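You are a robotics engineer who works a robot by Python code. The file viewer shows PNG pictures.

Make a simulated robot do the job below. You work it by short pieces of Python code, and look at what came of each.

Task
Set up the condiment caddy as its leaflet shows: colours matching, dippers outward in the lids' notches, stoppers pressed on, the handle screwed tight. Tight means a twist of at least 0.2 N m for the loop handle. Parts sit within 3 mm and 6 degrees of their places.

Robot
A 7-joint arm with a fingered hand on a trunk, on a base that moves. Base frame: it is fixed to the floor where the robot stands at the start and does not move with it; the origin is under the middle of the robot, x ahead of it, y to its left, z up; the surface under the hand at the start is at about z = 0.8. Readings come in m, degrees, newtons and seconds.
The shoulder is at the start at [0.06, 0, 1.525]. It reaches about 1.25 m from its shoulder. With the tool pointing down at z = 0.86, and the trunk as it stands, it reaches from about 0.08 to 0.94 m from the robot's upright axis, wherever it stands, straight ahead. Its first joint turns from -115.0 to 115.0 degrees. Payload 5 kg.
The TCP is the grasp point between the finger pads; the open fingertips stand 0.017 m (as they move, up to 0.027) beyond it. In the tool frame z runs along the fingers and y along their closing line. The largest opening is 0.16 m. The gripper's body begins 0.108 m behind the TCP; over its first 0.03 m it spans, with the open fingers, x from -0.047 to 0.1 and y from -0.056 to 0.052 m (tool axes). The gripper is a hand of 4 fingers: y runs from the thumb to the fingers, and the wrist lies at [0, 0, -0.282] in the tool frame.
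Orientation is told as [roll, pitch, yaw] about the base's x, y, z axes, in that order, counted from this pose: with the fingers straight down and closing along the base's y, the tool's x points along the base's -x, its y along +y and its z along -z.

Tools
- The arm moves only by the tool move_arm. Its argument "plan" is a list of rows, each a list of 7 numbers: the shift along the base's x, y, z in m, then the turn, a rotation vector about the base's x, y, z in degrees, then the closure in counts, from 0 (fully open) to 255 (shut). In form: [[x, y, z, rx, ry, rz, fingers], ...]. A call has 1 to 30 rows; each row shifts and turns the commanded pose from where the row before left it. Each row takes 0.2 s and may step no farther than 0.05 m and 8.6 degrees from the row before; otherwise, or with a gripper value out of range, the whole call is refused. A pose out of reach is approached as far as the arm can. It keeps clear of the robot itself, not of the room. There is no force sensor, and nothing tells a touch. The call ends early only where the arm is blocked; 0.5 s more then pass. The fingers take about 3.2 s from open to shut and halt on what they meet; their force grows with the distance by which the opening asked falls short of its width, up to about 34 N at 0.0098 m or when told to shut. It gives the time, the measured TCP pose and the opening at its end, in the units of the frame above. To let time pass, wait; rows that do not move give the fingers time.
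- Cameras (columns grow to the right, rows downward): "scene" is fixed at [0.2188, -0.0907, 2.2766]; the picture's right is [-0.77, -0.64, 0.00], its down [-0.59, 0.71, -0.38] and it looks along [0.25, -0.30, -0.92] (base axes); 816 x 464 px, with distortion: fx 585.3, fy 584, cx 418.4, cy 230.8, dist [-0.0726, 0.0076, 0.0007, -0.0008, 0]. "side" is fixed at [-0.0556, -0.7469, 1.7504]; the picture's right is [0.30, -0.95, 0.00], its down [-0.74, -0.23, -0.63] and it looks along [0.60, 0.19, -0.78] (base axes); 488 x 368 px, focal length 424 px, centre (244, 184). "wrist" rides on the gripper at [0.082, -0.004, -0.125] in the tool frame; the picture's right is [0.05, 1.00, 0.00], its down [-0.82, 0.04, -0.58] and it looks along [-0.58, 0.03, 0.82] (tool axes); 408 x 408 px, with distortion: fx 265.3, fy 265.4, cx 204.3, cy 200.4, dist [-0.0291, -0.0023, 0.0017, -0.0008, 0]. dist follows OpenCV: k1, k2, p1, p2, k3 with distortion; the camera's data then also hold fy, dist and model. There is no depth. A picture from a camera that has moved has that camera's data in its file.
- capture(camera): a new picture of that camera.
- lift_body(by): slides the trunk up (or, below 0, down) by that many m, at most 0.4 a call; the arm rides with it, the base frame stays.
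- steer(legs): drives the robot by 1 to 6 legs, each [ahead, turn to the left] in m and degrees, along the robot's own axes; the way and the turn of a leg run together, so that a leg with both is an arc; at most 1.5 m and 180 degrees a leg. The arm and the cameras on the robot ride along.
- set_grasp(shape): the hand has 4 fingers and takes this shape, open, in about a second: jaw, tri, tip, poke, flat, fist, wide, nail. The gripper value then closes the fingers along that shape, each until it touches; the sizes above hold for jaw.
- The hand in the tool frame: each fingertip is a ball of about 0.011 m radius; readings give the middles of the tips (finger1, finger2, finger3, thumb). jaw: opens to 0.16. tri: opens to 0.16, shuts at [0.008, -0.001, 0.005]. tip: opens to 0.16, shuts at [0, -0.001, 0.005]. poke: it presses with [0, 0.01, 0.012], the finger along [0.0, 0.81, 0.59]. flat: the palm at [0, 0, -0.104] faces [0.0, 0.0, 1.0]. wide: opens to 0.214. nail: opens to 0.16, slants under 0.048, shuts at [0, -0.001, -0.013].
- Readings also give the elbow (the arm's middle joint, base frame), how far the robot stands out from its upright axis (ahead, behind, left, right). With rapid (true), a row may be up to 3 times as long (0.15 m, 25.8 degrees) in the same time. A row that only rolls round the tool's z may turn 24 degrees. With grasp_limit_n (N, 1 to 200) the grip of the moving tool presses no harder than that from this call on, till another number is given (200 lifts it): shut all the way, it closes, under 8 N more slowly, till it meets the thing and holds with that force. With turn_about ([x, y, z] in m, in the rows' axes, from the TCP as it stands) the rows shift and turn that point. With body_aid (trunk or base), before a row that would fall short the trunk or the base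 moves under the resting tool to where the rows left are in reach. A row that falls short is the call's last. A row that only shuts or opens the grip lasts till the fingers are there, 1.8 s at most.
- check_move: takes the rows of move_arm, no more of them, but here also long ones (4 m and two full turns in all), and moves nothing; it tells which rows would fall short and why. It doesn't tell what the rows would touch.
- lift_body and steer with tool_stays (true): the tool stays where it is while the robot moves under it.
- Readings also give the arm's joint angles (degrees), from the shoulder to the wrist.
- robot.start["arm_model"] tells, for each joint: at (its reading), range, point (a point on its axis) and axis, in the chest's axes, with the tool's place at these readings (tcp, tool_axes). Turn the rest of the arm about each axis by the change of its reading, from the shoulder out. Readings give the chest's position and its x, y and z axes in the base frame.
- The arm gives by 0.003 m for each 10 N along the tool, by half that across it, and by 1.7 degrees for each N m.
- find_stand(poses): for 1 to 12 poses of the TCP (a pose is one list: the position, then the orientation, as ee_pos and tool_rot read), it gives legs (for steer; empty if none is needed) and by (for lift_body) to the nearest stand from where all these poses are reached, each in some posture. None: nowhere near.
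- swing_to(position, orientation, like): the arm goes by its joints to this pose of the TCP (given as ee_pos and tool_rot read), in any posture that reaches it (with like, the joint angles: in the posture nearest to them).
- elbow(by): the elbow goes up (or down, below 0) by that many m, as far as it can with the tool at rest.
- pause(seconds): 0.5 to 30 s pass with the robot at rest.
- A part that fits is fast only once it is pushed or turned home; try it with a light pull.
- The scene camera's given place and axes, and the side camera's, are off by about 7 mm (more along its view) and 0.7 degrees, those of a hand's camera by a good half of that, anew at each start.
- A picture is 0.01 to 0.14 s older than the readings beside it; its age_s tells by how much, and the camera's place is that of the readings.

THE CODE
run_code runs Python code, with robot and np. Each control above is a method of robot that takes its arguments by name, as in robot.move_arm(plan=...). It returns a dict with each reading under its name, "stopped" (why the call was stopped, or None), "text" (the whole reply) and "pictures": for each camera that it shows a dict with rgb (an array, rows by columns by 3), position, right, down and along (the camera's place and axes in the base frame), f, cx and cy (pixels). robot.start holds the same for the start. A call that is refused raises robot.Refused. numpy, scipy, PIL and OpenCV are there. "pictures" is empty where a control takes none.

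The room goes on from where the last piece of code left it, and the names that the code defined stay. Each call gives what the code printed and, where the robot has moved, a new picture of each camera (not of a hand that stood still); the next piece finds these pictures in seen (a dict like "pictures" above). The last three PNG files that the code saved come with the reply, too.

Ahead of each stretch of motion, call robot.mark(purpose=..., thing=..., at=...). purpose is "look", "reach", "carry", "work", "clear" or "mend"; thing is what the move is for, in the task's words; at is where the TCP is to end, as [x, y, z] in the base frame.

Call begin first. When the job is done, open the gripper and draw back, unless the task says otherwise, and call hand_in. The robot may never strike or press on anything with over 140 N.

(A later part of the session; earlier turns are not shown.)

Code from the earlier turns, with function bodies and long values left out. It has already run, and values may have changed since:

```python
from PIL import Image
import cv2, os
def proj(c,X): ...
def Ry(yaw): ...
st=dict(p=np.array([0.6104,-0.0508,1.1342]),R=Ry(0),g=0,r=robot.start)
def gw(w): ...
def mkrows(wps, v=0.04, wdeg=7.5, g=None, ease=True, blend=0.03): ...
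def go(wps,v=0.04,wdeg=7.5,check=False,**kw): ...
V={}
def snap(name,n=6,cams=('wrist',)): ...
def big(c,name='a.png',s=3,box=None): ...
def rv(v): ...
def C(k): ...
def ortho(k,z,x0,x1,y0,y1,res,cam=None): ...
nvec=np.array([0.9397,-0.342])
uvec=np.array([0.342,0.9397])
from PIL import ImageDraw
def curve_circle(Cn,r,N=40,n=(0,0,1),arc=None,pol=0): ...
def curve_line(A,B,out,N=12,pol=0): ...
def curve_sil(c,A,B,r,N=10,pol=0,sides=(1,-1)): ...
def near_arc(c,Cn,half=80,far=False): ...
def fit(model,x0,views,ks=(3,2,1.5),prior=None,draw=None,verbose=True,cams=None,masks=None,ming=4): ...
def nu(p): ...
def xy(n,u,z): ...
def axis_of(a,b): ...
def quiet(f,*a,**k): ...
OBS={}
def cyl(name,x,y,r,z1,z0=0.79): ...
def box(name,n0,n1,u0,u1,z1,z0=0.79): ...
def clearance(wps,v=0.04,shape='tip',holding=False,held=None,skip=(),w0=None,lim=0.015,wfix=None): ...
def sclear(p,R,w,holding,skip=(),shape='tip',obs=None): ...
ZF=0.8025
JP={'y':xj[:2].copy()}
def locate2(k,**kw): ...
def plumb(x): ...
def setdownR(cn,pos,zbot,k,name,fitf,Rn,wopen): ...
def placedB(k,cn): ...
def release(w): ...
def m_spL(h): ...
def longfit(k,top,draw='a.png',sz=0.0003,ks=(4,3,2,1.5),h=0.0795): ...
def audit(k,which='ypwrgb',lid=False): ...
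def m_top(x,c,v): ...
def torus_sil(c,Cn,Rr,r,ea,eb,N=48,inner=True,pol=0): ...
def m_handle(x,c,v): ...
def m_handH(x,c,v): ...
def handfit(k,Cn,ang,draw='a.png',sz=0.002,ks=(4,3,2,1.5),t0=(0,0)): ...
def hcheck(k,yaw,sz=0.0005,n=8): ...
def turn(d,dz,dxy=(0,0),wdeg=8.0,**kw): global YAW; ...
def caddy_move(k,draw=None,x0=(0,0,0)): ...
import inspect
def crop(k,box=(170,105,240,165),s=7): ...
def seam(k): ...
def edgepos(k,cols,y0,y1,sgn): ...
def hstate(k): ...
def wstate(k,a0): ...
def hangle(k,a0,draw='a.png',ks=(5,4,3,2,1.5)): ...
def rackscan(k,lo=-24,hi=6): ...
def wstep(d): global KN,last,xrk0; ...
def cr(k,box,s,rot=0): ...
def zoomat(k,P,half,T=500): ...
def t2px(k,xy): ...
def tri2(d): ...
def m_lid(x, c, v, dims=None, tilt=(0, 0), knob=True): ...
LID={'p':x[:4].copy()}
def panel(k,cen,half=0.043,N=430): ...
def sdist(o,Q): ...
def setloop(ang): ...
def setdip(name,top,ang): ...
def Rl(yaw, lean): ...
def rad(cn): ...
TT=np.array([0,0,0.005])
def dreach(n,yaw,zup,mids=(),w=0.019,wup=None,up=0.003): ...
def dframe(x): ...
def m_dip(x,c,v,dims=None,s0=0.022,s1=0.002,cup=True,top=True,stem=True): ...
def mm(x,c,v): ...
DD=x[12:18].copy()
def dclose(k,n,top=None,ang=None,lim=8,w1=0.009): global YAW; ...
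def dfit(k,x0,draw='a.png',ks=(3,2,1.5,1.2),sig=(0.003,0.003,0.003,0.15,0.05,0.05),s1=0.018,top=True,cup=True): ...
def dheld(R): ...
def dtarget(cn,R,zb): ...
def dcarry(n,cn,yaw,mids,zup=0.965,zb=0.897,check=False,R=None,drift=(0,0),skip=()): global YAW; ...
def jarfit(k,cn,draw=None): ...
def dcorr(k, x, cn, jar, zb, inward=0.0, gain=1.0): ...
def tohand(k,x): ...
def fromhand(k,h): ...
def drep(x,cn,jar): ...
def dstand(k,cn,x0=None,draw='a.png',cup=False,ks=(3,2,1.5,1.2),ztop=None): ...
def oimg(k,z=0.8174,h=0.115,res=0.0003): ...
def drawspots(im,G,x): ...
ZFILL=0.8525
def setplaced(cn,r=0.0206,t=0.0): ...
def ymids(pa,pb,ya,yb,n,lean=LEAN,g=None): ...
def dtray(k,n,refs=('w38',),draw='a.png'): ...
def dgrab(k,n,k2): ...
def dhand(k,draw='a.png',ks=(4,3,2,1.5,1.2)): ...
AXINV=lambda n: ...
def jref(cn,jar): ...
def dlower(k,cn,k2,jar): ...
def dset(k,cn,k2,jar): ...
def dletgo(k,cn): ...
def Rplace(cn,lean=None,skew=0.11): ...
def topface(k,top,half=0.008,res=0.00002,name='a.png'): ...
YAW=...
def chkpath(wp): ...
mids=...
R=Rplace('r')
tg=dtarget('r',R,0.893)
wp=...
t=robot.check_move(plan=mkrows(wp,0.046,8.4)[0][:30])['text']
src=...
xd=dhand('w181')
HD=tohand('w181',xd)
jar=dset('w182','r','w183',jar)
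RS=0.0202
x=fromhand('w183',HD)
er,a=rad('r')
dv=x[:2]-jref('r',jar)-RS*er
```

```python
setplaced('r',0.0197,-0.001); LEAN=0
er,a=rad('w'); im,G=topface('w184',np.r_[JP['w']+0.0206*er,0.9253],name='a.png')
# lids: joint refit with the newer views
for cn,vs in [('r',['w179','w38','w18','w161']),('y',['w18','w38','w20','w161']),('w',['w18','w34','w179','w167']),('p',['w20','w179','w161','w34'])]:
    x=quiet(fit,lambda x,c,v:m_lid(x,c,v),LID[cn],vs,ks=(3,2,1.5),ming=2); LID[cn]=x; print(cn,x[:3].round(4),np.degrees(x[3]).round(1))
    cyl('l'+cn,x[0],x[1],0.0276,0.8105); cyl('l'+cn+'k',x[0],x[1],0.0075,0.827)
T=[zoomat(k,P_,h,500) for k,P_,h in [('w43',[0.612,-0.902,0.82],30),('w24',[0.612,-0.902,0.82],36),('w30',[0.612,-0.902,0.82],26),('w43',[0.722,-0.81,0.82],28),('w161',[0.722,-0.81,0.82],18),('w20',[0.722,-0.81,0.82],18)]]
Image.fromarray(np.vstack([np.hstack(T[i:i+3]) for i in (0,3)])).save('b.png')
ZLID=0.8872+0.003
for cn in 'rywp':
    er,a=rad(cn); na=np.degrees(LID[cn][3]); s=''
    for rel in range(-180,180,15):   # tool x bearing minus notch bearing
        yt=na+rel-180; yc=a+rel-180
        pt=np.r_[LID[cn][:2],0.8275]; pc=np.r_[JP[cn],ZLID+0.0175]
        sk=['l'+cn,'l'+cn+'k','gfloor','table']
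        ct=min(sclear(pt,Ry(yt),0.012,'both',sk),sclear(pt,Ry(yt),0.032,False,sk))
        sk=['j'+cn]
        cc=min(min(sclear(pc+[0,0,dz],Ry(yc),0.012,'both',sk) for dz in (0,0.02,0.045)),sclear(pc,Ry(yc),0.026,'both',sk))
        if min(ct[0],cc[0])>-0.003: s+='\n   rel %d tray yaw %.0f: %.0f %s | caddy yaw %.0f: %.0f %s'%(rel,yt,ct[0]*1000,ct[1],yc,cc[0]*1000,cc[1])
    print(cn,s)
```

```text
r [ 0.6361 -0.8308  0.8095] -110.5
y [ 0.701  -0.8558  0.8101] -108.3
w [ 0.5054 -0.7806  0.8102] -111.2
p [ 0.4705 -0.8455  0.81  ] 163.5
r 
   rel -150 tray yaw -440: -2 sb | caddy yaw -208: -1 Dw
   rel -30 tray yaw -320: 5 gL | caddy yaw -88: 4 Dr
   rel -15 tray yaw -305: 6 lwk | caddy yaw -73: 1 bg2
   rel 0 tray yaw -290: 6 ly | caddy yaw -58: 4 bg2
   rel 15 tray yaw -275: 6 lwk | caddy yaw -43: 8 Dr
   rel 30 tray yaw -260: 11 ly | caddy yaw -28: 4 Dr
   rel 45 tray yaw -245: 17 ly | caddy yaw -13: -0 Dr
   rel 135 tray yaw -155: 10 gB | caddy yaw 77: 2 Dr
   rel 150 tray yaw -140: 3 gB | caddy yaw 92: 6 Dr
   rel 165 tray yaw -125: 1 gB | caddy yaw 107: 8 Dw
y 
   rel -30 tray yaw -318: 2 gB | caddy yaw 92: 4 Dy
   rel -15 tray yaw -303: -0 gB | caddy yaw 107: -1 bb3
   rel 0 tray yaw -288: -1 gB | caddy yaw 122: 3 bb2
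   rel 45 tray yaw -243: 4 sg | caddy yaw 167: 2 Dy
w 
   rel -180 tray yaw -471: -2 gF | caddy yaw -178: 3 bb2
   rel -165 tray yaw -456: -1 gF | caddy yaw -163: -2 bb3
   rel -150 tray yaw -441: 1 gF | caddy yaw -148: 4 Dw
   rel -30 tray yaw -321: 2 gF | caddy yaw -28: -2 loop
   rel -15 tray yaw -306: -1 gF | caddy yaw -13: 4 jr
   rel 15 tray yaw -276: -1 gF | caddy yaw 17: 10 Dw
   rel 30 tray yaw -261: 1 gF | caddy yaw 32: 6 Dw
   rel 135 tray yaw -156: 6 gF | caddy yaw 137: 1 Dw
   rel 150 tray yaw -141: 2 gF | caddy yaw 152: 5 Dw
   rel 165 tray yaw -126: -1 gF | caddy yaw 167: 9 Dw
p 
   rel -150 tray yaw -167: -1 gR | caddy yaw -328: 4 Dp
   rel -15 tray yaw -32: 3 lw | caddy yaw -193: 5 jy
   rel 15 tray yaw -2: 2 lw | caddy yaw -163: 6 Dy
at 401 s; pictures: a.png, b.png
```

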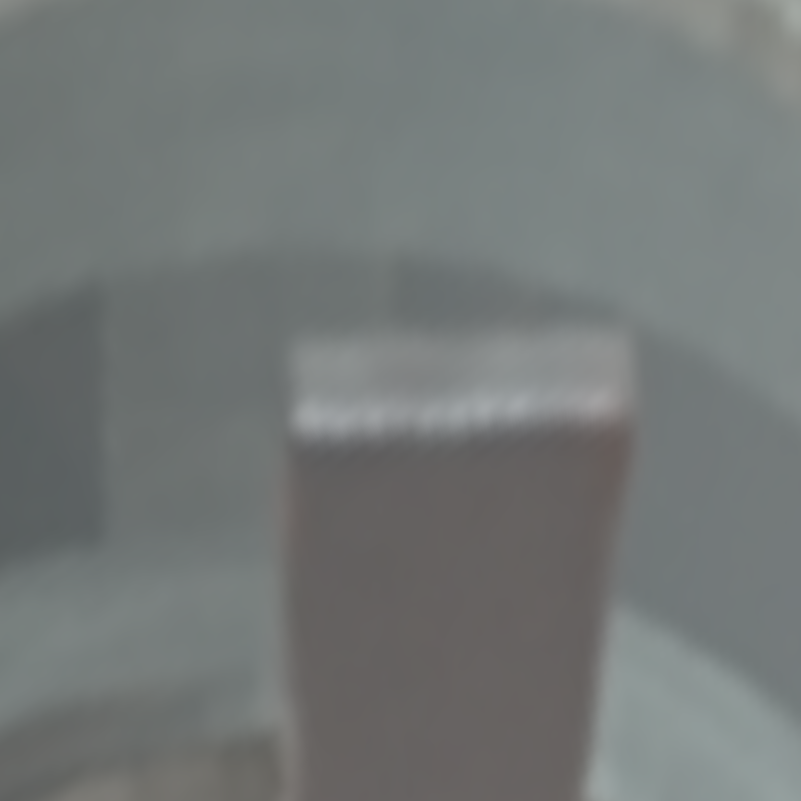

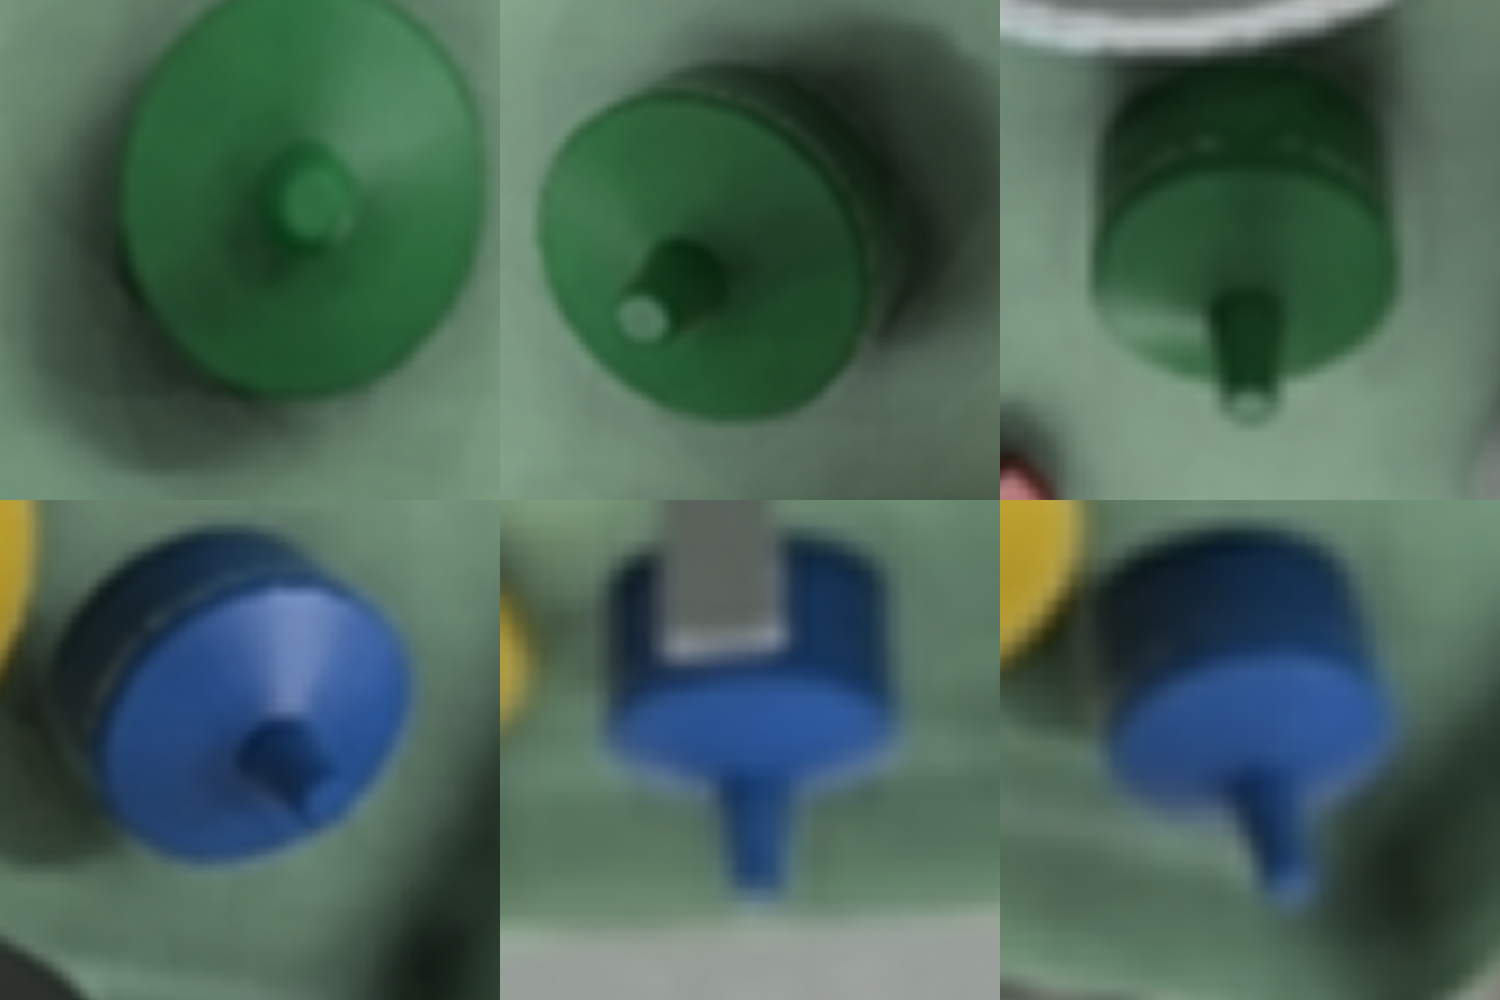

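```python
def m_stop(x,c,v,dims=None,tilt=(0,0),spout=True):
    # x: foot centre xyz; dims: r, h of the wall, spout top height, spout r
    r,h,hs,rs=SD if dims is None else dims; n=axis_of(*tilt); B=np.array(x[:3])
    L=[curve_circle(B+n*h,r,30,n=n),curve_circle(B,r,12,n=n,arc=near_arc(c,B,60))]+curve_sil(c,B+n*0.002,B+n*(h-0.002),r,5)
    if spout: L+=[curve_circle(B+n*hs,rs,8,n=n)]
    return L
SD=[0.015,0.017,0.036,0.002]
x=fit(lambda x,c,v:m_stop([x[0],x[1],ZF],c,v,x[2:]),[0.612,-0.902,*SD],['w25','w30','w38','w155'],ks=(6,4,3,2,1.5),ming=2,draw='a.png')
TILT=3.3
def Rk(yaw,tilt=TILT,lean=0): return Rl(yaw,lean)@rv([-np.radians(tilt),0,0])
print(Rk(0)@[0,0.0945,0.005])
for cn in 'rywp':
    er,a=rad(cn); na=np.degrees(LID[cn][3]); s=''
    for rel in list(range(-40,45,5))+list(range(145,220,10)):
        yt=na+rel-180; yc=a+rel-180
        pt=np.r_[LID[cn][:2],0.828]; pc=np.r_[JP[cn],ZLID+0.018]
        sk=['l'+cn,'l'+cn+'k','gfloor','table']
        ct=sclear(pt,Rk(yt),0.032,False,sk); ct2=sclear(pt,Rk(yt),0.012,True,sk)
        sk=['j'+cn]
        cc=min(min(sclear(pc+[0,0,dz],Rk(yc),0.012,'both',sk) for dz in (0,0.02,0.045)),sclear(pc,Rk(yc),0.026,'both',sk))
        if min(ct[0],cc[0])>0.003: s+='\n   rel %d tray yaw %.0f: %.0f %s (in %.0f %s) | caddy yaw %.0f: %.0f %s'%(rel,yt,ct[0]*1000,ct[1],ct2[0]*1000,ct2[1],yc,cc[0]*1000,cc[1])
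    print(cn,s)
```

```text
x [ 0.6109 -0.8974  0.0146  0.0168  0.031  -0.    ] sd(mm) [0.04 0.05 0.03 0.1  0.18 0.17] n 215 mad px 0.31
[0.     0.0946 0.0004]
r 
   rel -30 tray yaw -320: 10 ly (in 6 gL) | caddy yaw -88: 4 Dr
   rel -25 tray yaw -315: 9 ly (in 12 gL) | caddy yaw -83: 5 Dr
   rel -20 tray yaw -310: 8 ly (in 12 lw) | caddy yaw -78: 5 bg3
   rel 0 tray yaw -290: 6 ly (in 14 ly) | caddy yaw -58: 5 bg3
   rel 5 tray yaw -285: 6 ly (in 15 ly) | caddy yaw -53: 9 bg3
   rel 10 tray yaw -280: 6 ly (in 14 lw) | caddy yaw -48: 10 Dr
   rel 15 tray yaw -275: 7 ly (in 12 lw) | caddy yaw -43: 8 Dr
   rel 20 tray yaw -270: 8 ly (in 12 lw) | caddy yaw -38: 7 Dr
   rel 25 tray yaw -265: 9 ly (in 14 lw) | caddy yaw -33: 6 Dr
   rel 30 tray yaw -260: 11 ly (in 17 ly) | caddy yaw -28: 4 Dr
   rel 145 tray yaw -145: 16 ly (in 7 gB) | caddy yaw 87: 4 Dr
   rel 155 tray yaw -135: 13 ly (in 3 gB) | caddy yaw 97: 7 Dr
   rel 165 tray yaw -125: 11 ly (in 2 gB) | caddy yaw 107: 9 Dw
   rel 195 tray yaw -95: 11 ly (in -12 sb) | caddy yaw 137: 7 Dr
   rel 205 tray yaw -85: 13 ly (in -8 sb) | caddy yaw 147: 4 Dr
y 
   rel 35 tray yaw -253: 4 gB (in -12 sg) | caddy yaw 157: 5 Dy
   rel 40 tray yaw -248: 6 wall (in -4 sg) | caddy yaw 162: 4 Dy
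w 
   rel 35 tray yaw -256: 4 gF (in 3 gF) | caddy yaw 37: 5 Dw
   rel 40 tray yaw -251: 5 gF (in -2 gF) | caddy yaw 42: 3 Dw
p 
   rel -20 tray yaw -37: 7 gF (in 8 lw) | caddy yaw -198: 7 Dp
   rel -15 tray yaw -32: 10 gF (in 9 lw) | caddy yaw -193: 8 Dp
   rel -10 tray yaw -27: 12 gF (in 1 gF) | caddy yaw -188: 6 Dy
   rel 15 tray yaw -2: 9 gF (in 8 lw) | caddy yaw -163: 7 Dy
   rel 20 tray yaw 3: 7 gF (in 9 lw) | caddy yaw -158: 8 Dp
   rel 25 tray yaw 8: 4 gF (in 1 gF) | caddy yaw -153: 7 Dp
   rel 145 tray yaw 128: 3 gF (in -2 gF) | caddy yaw -33: 4 Dp
   rel 155 tray yaw 138: 7 gF (in -2 gR) | caddy yaw -23: 7 Dp
   rel 165 tray yaw 148: 9 lw (in -2 gR) | caddy yaw -13: 10 Dp
   rel 175 tray yaw 158: 9 lw (in -4 gF) | caddy yaw -3: 9 bg3
at 401 s; pictures: a.png
```

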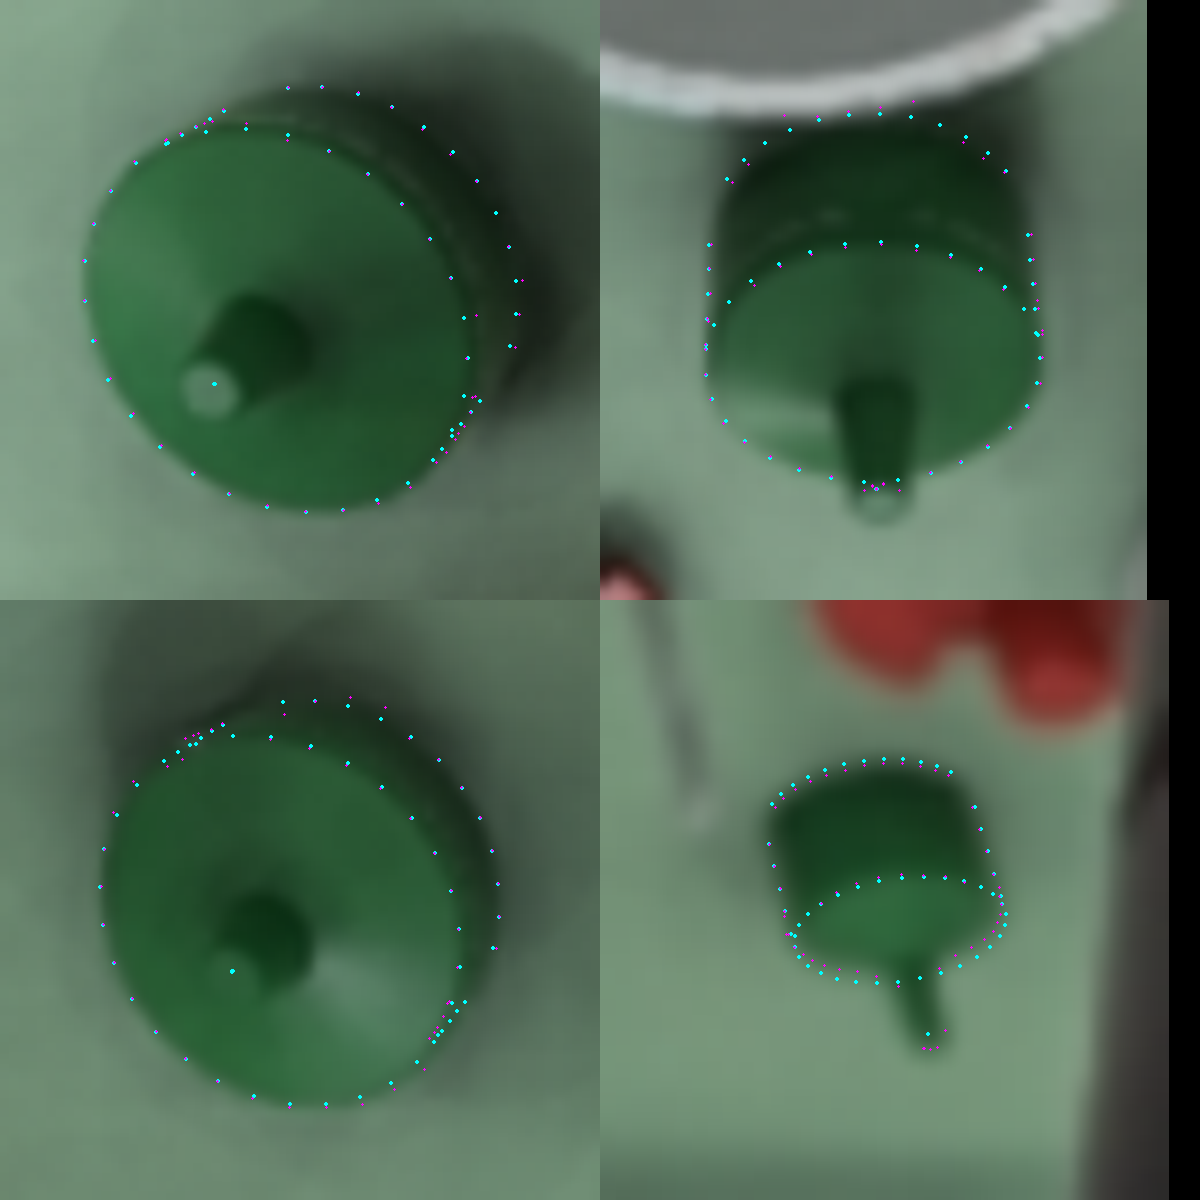

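```python
print({k:OBS[k] for k in ('gF','gB','gL','gR','wall')}); print({cn:nu(np.r_[LID[cn][:2],0][None]).round(4) for cn in LID}); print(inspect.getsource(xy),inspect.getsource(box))
def wallfit(views,n0,u0,u1,sign,name):
    def m(x,c,v):
        A=lambda n,u,z:np.r_[n*nvec[:2]+u*uvec[:2],z]
        return [curve_line(A(x[0]+x[3]*(u0-(u0+u1)/2),u0,x[2]),A(x[0]+x[3]*(u1-(u0+u1)/2),u1,x[2]),np.r_[nvec[:2],0],25),curve_line(A(x[1]+x[3]*(u0-(u0+u1)/2),u0,x[2]),A(x[1]+x[3]*(u1-(u0+u1)/2),u1,x[2]),np.r_[nvec[:2],0],25)]
    return fit(m,[n0,n0+sign*0.003,0.822,0],views,ks=(3,2,1.5),ming=3,draw=name)
def showtray(k,z=0.822):
    im,G=ortho(k,z,0.40,0.78,-0.95,-0.68,0.0004); I=Image.fromarray(np.clip(im,0,255).astype(np.uint8)); d=ImageDraw.Draw(I)
    for w in ('gF','gB','gL','gR'):
        o=OBS[w]; pts=[n*nvec[:2]+u*uvec[:2] for n,u in [(o[1],o[3]),(o[2],o[3]),(o[2],o[4]),(o[1],o[4]),(o[1],o[3])]]
        d.line([((G[0,0,1]-q[1])/0.0004,(G[0,0,0]-q[0])/0.0004) for q in pts],fill=(255,0,255))
    return np.array(I)
Image.fromarray(np.hstack([showtray('w18'),showtray('w38')])).save('a.png')
```

```text
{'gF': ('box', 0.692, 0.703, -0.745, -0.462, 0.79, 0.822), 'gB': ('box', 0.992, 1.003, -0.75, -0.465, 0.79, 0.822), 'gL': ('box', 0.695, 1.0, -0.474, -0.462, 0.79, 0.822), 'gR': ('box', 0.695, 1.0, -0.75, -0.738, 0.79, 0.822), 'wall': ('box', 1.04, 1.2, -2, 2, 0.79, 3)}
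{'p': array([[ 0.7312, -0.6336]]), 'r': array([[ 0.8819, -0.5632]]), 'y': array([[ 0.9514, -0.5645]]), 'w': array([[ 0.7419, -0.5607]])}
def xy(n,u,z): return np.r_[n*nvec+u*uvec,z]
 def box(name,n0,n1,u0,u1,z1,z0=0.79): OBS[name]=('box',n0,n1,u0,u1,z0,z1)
at 401 s; pictures: a.png
```

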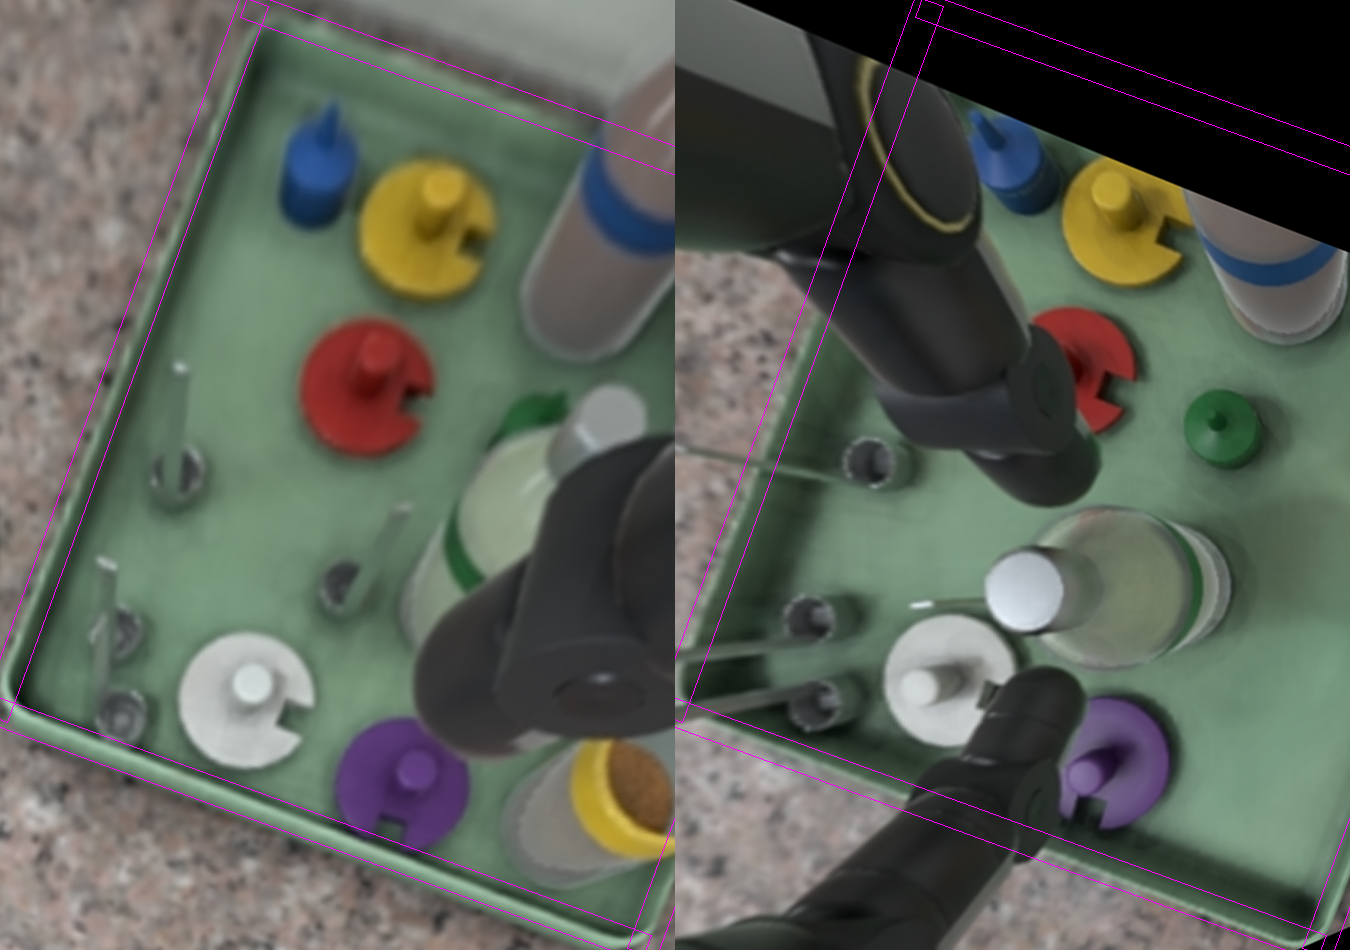

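```python
def rimscan(views,along,c0,rng,a0,a1,zs=np.arange(0.818,0.838,0.001)):
    # stack of profiles across the wall for trial heights; the rim is where all views agree on a bright line
    cs=np.arange(c0-rng,c0+rng,0.00025); out=[]
    for k in views:
        c=C(k); g=V[k]['rgbf'][...,1]; P_=np.zeros((len(zs),len(cs)))
        for i,z in enumerate(zs):
            aa=np.linspace(a0,a1,25); nn,uu=(np.meshgrid(cs,aa) if along=='u' else np.meshgrid(cs,aa)[::-1])
            Q=np.c_[nn.ravel()[:,None]*nvec+uu.ravel()[:,None]*uvec,np.full(nn.size,z)]
            uv=proj(c,Q).reshape(25,-1,2).astype(np.float32)-0.5; P_[i]=np.median(cv2.remap(g.astype(np.float32),uv[...,0],uv[...,1],cv2.INTER_LINEAR),0)
        out.append(P_)
    return cs,zs,out
tiles=[]
for views,along,c0,a0,a1 in [(['w18','w20','w161'],'u',0.698,-0.60,-0.50),(['w18','w38','w173'],'n',-0.468,0.74,0.83),(['w18','w161','w20'],'u',0.997,-0.56,-0.50)]:
    cs,zs,o=rimscan(views,along,c0,0.02,a0,a1)
    im=np.stack([(p-p.min())/(p.max()-p.min())*255 for p in o],-1).astype(np.uint8); I=Image.fromarray(im[::-1]).resize((1280,400),Image.BICUBIC); d=ImageDraw.Draw(I)
    for j in range(0,len(cs),20): d.text((j*8,0),'%.3f'%cs[j],fill=(255,255,0)); d.line([(j*8+4,10),(j*8+4,20)],fill=(255,255,0))
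    for i in range(0,len(zs),2): d.text((0,400-i*20-15),'%.3f'%zs[i],fill=(255,255,0))
    tiles.append(np.array(I))
Image.fromarray(np.vstack(tiles)).save('a.png')
```

```text
at 401 s; pictures: a.png
```

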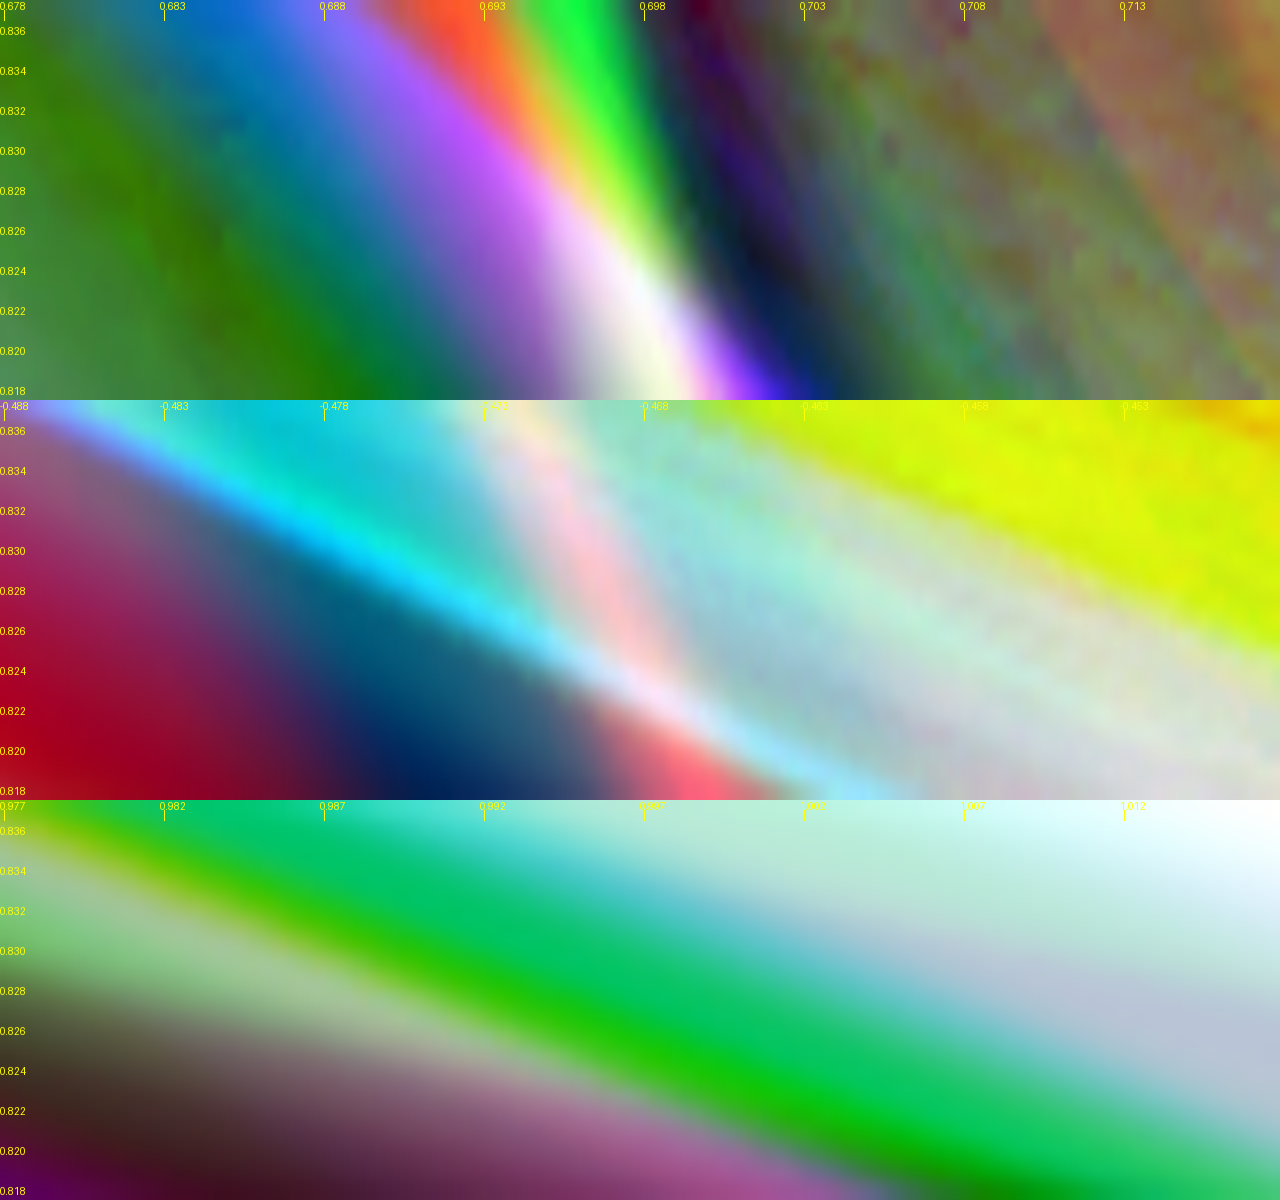

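```python
box('gF',0.694,0.6995,-0.745,-0.464,0.824); box('gB',0.994,1.0,-0.75,-0.465,0.824); box('gL',0.695,1.0,-0.470,-0.464,0.824); box('gR',0.695,1.0,-0.75,-0.738,0.824)
SD=[0.0147,0.0168,0.033,0.002]; STP={'g':np.array([0.6109,-0.8974])}
x=fit(lambda x,c,v:m_stop([x[0],x[1],ZF],c,v,spout=False),[0.718,-0.81],['w18','w38','w20','w161'],ks=(6,4,3,2,1.5),ming=2,draw='a.png'); STP['b']=x
for cn in 'gb': cyl('s'+cn,*STP[cn],0.0148,0.822); cyl('s'+cn+'2',*STP[cn],0.004,0.836)
def lscan(cn,rels,gone=(),wo=0.025,thr=0.002):
    er,a=rad(cn); na=np.degrees(LID[cn][3]); s=''
    for rel in rels:
        yt=na+rel-180; yc=a+rel-180
        pt=np.r_[LID[cn][:2],0.828]; pc=np.r_[JP[cn],ZLID+0.018]
        sk=['l'+cn,'l'+cn+'k','gfloor','table']+['l'+g+e for g in gone for e in ('','k')]
        ct=sclear(pt,Rk(yt),wo,False,sk); ct2=sclear(pt,Rk(yt),0.012,True,sk)
        sk=['j'+cn]
        cc=min(min(sclear(pc+[0,0,dz],Rk(yc),0.012,'both',sk) for dz in (0,0.02,0.045)),sclear(pc,Rk(yc),0.024,'both',sk))
        if min(ct[0],cc[0])>thr: s+='\n   rel %d tray yaw %.0f: %.0f %s (in %.0f %s) | caddy yaw %.0f: %.0f %s'%(rel,yt,ct[0]*1000,ct[1],ct2[0]*1000,ct2[1],yc,cc[0]*1000,cc[1])
    print(cn,s)
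rels=list(range(-35,45,5))+list(range(145,220,10))
lscan('r',rels); lscan('y',rels,'r'); lscan('w',rels,'ry'); lscan('p',rels,'ryw')
```

```text
x [ 0.7221 -0.8096] sd(mm) [0.09 0.07] n 183 mad px 0.32
r 
   rel -30 tray yaw -320: 13 ly (in 10 gL) | caddy yaw -88: 4 Dr
   rel -25 tray yaw -315: 11 ly (in 14 lw) | caddy yaw -83: 5 Dr
   rel -20 tray yaw -310: 10 ly (in 12 lw) | caddy yaw -78: 5 bg3
   rel -5 tray yaw -295: 9 ly (in 15 ly) | caddy yaw -63: 2 bg3
   rel 0 tray yaw -290: 9 ly (in 14 ly) | caddy yaw -58: 5 bg3
   rel 5 tray yaw -285: 9 ly (in 15 ly) | caddy yaw -53: 9 bg3
   rel 10 tray yaw -280: 9 ly (in 14 lw) | caddy yaw -48: 10 Dr
   rel 15 tray yaw -275: 10 ly (in 12 lw) | caddy yaw -43: 8 Dr
   rel 20 tray yaw -270: 11 ly (in 12 lw) | caddy yaw -38: 7 Dr
   rel 25 tray yaw -265: 12 ly (in 14 lw) | caddy yaw -33: 6 Dr
   rel 30 tray yaw -260: 13 ly (in 17 ly) | caddy yaw -28: 4 Dr
   rel 35 tray yaw -255: 14 ly (in 18 ly) | caddy yaw -23: 3 Dr
   rel 145 tray yaw -145: 16 gB (in 8 gB) | caddy yaw 87: 4 Dr
   rel 155 tray yaw -135: 15 ly (in 4 gB) | caddy yaw 97: 7 Dr
   rel 165 tray yaw -125: 13 ly (in 3 gB) | caddy yaw 107: 9 Dw
   rel 195 tray yaw -95: 13 ly (in -6 sb2) | caddy yaw 137: 7 Dr
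   rel 205 tray yaw -85: 15 ly (in -3 sb) | caddy yaw 147: 4 Dr
y 
   rel -30 tray yaw -318: 5 gB (in 10 gB) | caddy yaw 92: 4 loop
   rel -25 tray yaw -313: 5 gB (in 9 gB) | caddy yaw 97: 5 Dy
   rel -20 tray yaw -308: 4 gB (in 9 gB) | caddy yaw 102: 3 bb3
   rel 0 tray yaw -288: 3 gB (in 8 gB) | caddy yaw 122: 4 bb3
   rel 5 tray yaw -283: 3 gB (in 8 gB) | caddy yaw 127: 8 bb3
   rel 10 tray yaw -278: 3 gB (in 3 sg) | caddy yaw 132: 12 Dy
   rel 15 tray yaw -273: 4 gB (in -3 sg) | caddy yaw 137: 10 Dy
   rel 20 tray yaw -268: 4 gB (in -6 sg2) | caddy yaw 142: 9 Dy
   rel 25 tray yaw -263: 5 gB (in -13 sg2) | caddy yaw 147: 8 Dy
   rel 30 tray yaw -258: 6 gB (in -7 sg2) | caddy yaw 152: 6 Dy
   rel 35 tray yaw -253: 8 gB (in -4 sg) | caddy yaw 157: 5 Dy
   rel 40 tray yaw -248: 6 wall (in 2 sg) | caddy yaw 162: 4 Dy
w 
   rel -25 tray yaw -316: 6 gF (in 8 gF) | caddy yaw -23: 3 loop
   rel -20 tray yaw -311: 5 gF (in 8 gF) | caddy yaw -18: 6 Dw
   rel -15 tray yaw -306: 4 gF (in 7 gF) | caddy yaw -13: 8 Dw
   rel 10 tray yaw -281: 3 gF (in 7 gF) | caddy yaw 12: 5 Dr
   rel 15 tray yaw -276: 4 gF (in 7 gF) | caddy yaw 17: 10 Dw
   rel 20 tray yaw -271: 4 gF (in 7 gF) | caddy yaw 22: 9 Dw
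   rel 25 tray yaw -266: 5 gF (in 8 gF) | caddy yaw 27: 7 Dw
   rel 30 tray yaw -261: 6 gF (in 9 gF) | caddy yaw 32: 6 Dw
   rel 35 tray yaw -256: 7 gF (in 4 gF) | caddy yaw 37: 5 Dw
   rel 40 tray yaw -251: 9 gF (in -2 gF) | caddy yaw 42: 3 Dw
   rel 145 tray yaw -146: 7 gF (in 12 gF) | caddy yaw 147: 4 Dw
   rel 155 tray yaw -136: 5 gF (in 10 gF) | caddy yaw 157: 7 Dw
   rel 165 tray yaw -126: 3 gF (in 8 gF) | caddy yaw 167: 9 Dw
   rel 175 tray yaw -116: 3 gF (in 8 gF) | caddy yaw 177: 9 bb3
   rel 205 tray yaw -86: 5 gF (in 9 gF) | caddy yaw 207: 6 Dw
p 
   rel -20 tray yaw -37: 11 gF (in 13 gF) | caddy yaw -198: 7 Dp
   rel -15 tray yaw -32: 13 gF (in 12 gF) | caddy yaw -193: 8 Dp
   rel -10 tray yaw -27: 16 gF (in 3 gF) | caddy yaw -188: 6 Dy
   rel 15 tray yaw -2: 12 gF (in 11 gF) | caddy yaw -163: 7 Dy
   rel 20 tray yaw 3: 10 gF (in 12 gF) | caddy yaw -158: 8 Dp
   rel 25 tray yaw 8: 8 gF (in 4 gF) | caddy yaw -153: 7 Dp
   rel 30 tray yaw 13: 6 gF (in -4 gF) | caddy yaw -148: 6 Dp
   rel 35 tray yaw 18: 4 gF (in -6 gF) | caddy yaw -143: 4 Dp
   rel 40 tray yaw 23: 2 gF (in -3 gF) | caddy yaw -138: 3 Dp
   rel 145 tray yaw 128: 7 gF (in -1 gF) | caddy yaw -33: 4 Dp
   rel 155 tray yaw 138: 11 gF (in -3 gR) | caddy yaw -23: 7 Dp
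   rel 165 tray yaw 148: 15 gF (in -3 gR) | caddy yaw -13: 10 Dp
   rel 175 tray yaw 158: 17 gR (in -6 gF) | caddy yaw -3: 9 bg3
   rel 205 tray yaw 188: 6 gF (in -2 gR) | caddy yaw 27: 5 Dp
at 401 s; pictures: a.png
```

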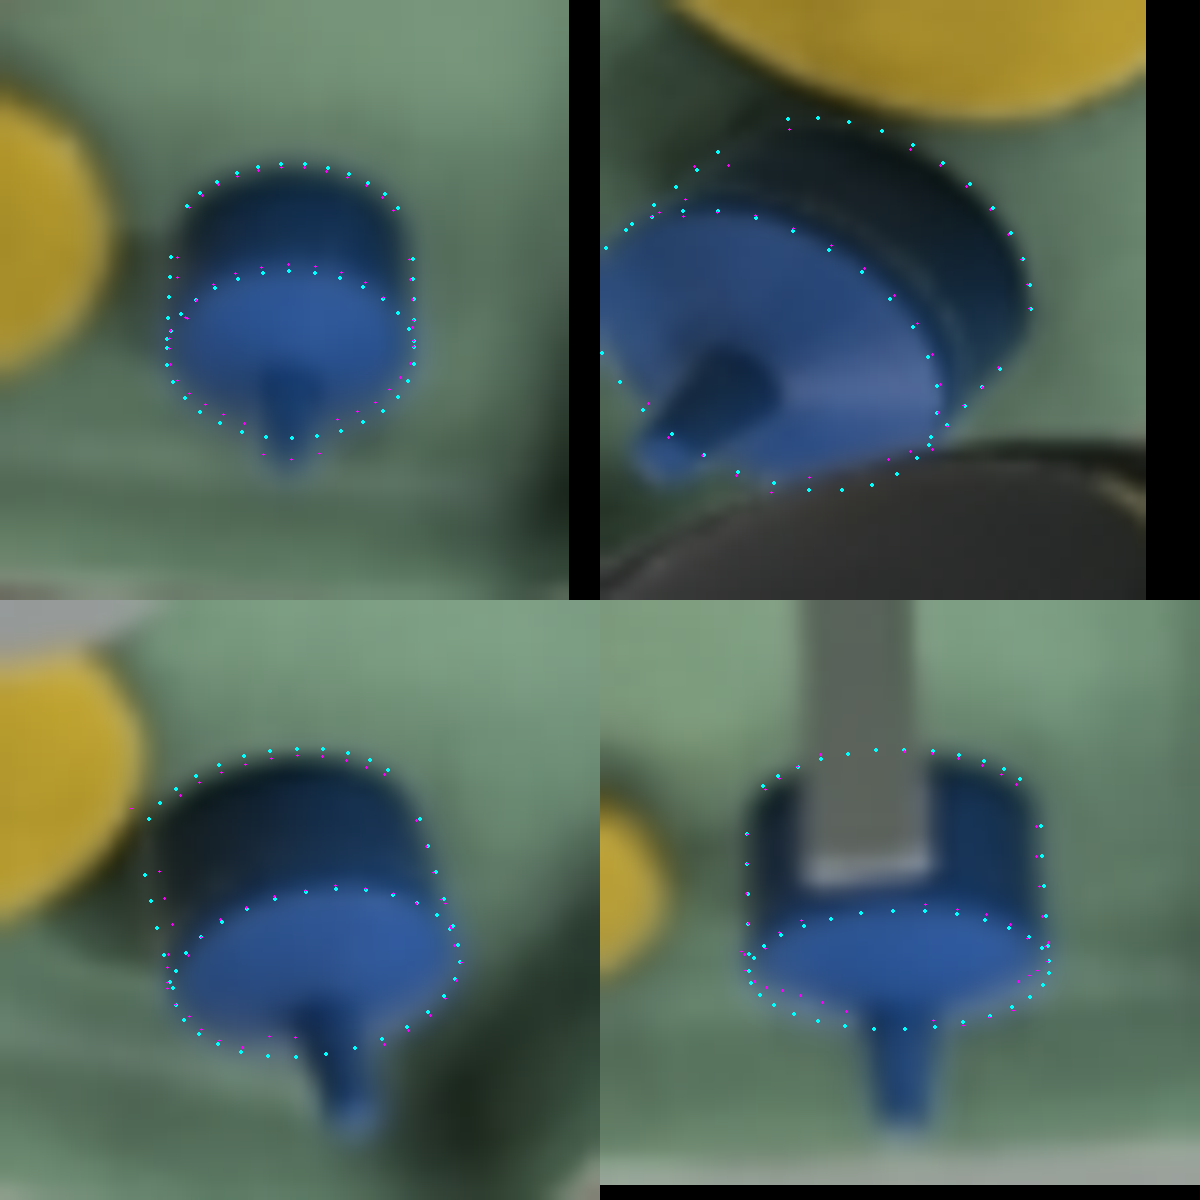

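```python
def putlid(cn): cyl('j'+cn,*JP[cn],0.0278,0.8905); cyl('k'+cn,*JP[cn],0.0075,0.907)
O0=dict(OBS)
for cn in 'rpy': putlid(cn)
lscan('w',range(5,40,5),'ryp',thr=-1); OBS.clear(); OBS.update(O0)
for cn in 'r': putlid(cn)
lscan('p',[-25,-20,-15,-10,15,20],'r',thr=-1); putlid('p')
_T=TILT
Rk.__defaults__=(0,0); lscan('y',range(0,25,5),'rp',thr=-1); Rk.__defaults__=(_T,0)
OBS.clear(); OBS.update(O0)
putlid('w'); lscan('r',range(0,25,5),'w',thr=-1); OBS.clear(); OBS.update(O0)
lscan('w',range(5,40,5),'',thr=-1)
```

```text
w 
   rel 5 tray yaw -286: 3 gF (in 6 gF) | caddy yaw 7: -1 Dr
   rel 10 tray yaw -281: 3 gF (in 7 gF) | caddy yaw 12: 5 Dr
   rel 15 tray yaw -276: 4 gF (in 7 gF) | caddy yaw 17: 10 Dw
   rel 20 tray yaw -271: 4 gF (in 7 gF) | caddy yaw 22: 9 Dw
   rel 25 tray yaw -266: 5 gF (in 8 gF) | caddy yaw 27: 7 Dw
   rel 30 tray yaw -261: 6 gF (in 9 gF) | caddy yaw 32: 6 Dw
   rel 35 tray yaw -256: 7 gF (in 4 gF) | caddy yaw 37: 5 Dw
p 
   rel -25 tray yaw -42: 9 gF (in 8 lw) | caddy yaw -203: 2 loop
   rel -20 tray yaw -37: 11 gF (in 8 lw) | caddy yaw -198: 7 Dp
   rel -15 tray yaw -32: 13 gF (in 9 lw) | caddy yaw -193: 8 Dp
   rel -10 tray yaw -27: 15 lw (in 3 gF) | caddy yaw -188: 6 Dy
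   rel 15 tray yaw -2: 12 gF (in 8 lw) | caddy yaw -163: 7 Dy
   rel 20 tray yaw 3: 10 gF (in 9 lw) | caddy yaw -158: 8 Dp
y 
   rel 0 tray yaw -288: 4 gB (in 9 gB) | caddy yaw 122: 3 bb3
   rel 5 tray yaw -283: 4 gB (in 9 gB) | caddy yaw 127: 7 bb2
   rel 10 tray yaw -278: 4 gB (in 2 sg) | caddy yaw 132: 12 Dy
   rel 15 tray yaw -273: 5 gB (in -7 sg) | caddy yaw 137: 10 Dy
   rel 20 tray yaw -268: 5 gB (in -9 sg) | caddy yaw 142: 9 Dy
r 
   rel 0 tray yaw -290: 9 ly (in 14 ly) | caddy yaw -58: 5 bg3
   rel 5 tray yaw -285: 9 ly (in 15 ly) | caddy yaw -53: 9 bg3
   rel 10 tray yaw -280: 9 ly (in 15 ly) | caddy yaw -48: 10 Dr
   rel 15 tray yaw -275: 10 ly (in 15 ly) | caddy yaw -43: 8 Dr
   rel 20 tray yaw -270: 11 ly (in 16 ly) | caddy yaw -38: 7 Dr
w 
   rel 5 tray yaw -286: 3 gF (in 6 gF) | caddy yaw 7: -1 Dr
   rel 10 tray yaw -281: 3 gF (in 7 gF) | caddy yaw 12: 5 Dr
   rel 15 tray yaw -276: 4 gF (in 7 gF) | caddy yaw 17: 10 Dw
   rel 20 tray yaw -271: 4 gF (in 7 gF) | caddy yaw 22: 9 Dw
   rel 25 tray yaw -266: 5 gF (in 8 gF) | caddy yaw 27: 7 Dw
   rel 30 tray yaw -261: 6 gF (in 9 gF) | caddy yaw 32: 6 Dw
   rel 35 tray yaw -256: 7 gF (in 4 gF) | caddy yaw 37: 5 Dw
at 401 s; pictures: none, as the robot has not moved
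```

```python
LREL={'r':10,'p':-16,'y':7,'w':19}; LT={'r':3.3,'p':3.3,'y':0.0,'w':3.3}
def lreach(cn,yaw,zup,mids,w=0.025,wup=None,zt=0.831,check=False):
    global YAW
    R=Rk(yaw,LT[cn]); tg=np.r_[LID[cn][:2],zt]-R@TT*[1,1,0]; p0=st['p']; d=np.r_[tg[:2]-mids[-1][0][:2],0]; d/=np.linalg.norm(d)
    wp=[(np.r_[p0[:2],zup],None,wup)]+list(mids)+[(np.r_[tg[:2],0.90]-d*0.02,R,gw(w)),(tg+[0,0,0.03],None,None),(tg,None,None)]
    vv=[0.025]+[0.048]*(len(wp)-3)+[0.035,0.014]
    c=clearance(wp,vv,skip=['l'+cn]); t=robot.check_move(plan=mkrows(wp,0.1,20,ease=False)[0][:30])['text'].split('\n')[0]; print(t)
    if check or c<0.0025 or 'every row' not in t: return False
    robot.mark(purpose='reach',thing={'r':'red','p':'purple','y':'yellow','w':'white'}[cn]+' lid',at=[float(t) for t in tg])
    go(wp,vv,wdeg=8.4); YAW=yaw; return True
def lidfit(k,x0,draw='a.png',ks=(4,3,2,1.5),sz=0.0003,st_=0.01,knob=True,**kw):
    x0=np.r_[x0,0,0][:6]
    x=quiet(fit,lambda x,c,v:m_lid(x[:4],c,v,tilt=x[4:],knob=knob),x0,k if isinstance(k,list) else [k],ks=ks,ming=2,draw=draw,prior=lambda x:[(x[2]-x0[2])/sz,(x[4]-x0[4])/st_,(x[5]-x0[5])/st_],**kw)
    print('  lid',x[:3].round(4),'notch %.1f'%np.degrees(x[3]),'tilt',np.degrees(x[4:]).round(1)); return x
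mids=[(np.array([0.505,-0.30,1.01]),Rl(-318,22),gw(0.025)),(np.array([0.475,-0.40,1.02]),Rl(-300,12),None),(np.array([0.52,-0.56,0.99]),Rl(-288,4),None)]
if lreach('r',np.degrees(LID['r'][3])+LREL['r']-180,0.955,mids):
    snap('w185',n=8); locate2('w185'); xl=lidfit('w185',[*LID['r'][:2],0.8101,LID['r'][3]],sz=0.0001,st_=0.001); print(((xl[:2]-LID['r'][:2])*1000).round(1))
```

```text
rows 24 clear: {'table': (13.9, 23, [0.0, -0.025, 0.004]), 'gfloor': (9.6, 23, [0.0, -0.025, 0.004]), 'jr': (11.8, 0, [0.0, -0.02, 0.004]), 'ly': (10.8, 23, [0.0, -0.025, 0.004]), 'lrk': (4.8, 23, [0.0, -0.025, 0.004]), 'loop': (10.4, 1, [0.0, -0.049, -0.049]), 'nut': (13.9, 0, [0.0, -0.054, -0.056]), 'Dr': (5.7, 0, [0.0, -0.02, 0.004])}
every row is in reach
t 406.4 stop None pos [0.6372, -0.8282, 0.8336] rot [3.5, 0.1, 79.5] w 0.0229 | cmd [ 0.6364 -0.8309  0.831 ] [ 3.3  0.  79.5]
  tips [[0.0297, 0.1244, -0.0152], [-0.0005, 0.0227, 0.0069], [-0.0295, 0.1248, -0.0155], [0.0009, -0.0247, 0.0043]] J [-31.3, 83.8, -56.8, 81.7, 73.9, 60.0, 120.6] elb [0.4873, -0.4675, 1.3477]
w185 n 160 mad mm 0.05 d [ 1.1  0.4 -0.9] [-0.01 -0.06  0.03] sd [0.15 0.13 0.15] | true-cmd [-0.3  2.3  2.3] [-0.11  0.21 -0.04]
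  lid [ 0.6367 -0.8314  0.8101] notch -112.8 tilt [ 0. -0.]
[ 0.6 -0.6]
at 406 s; pictures: scene, wrist, side, a.png
```

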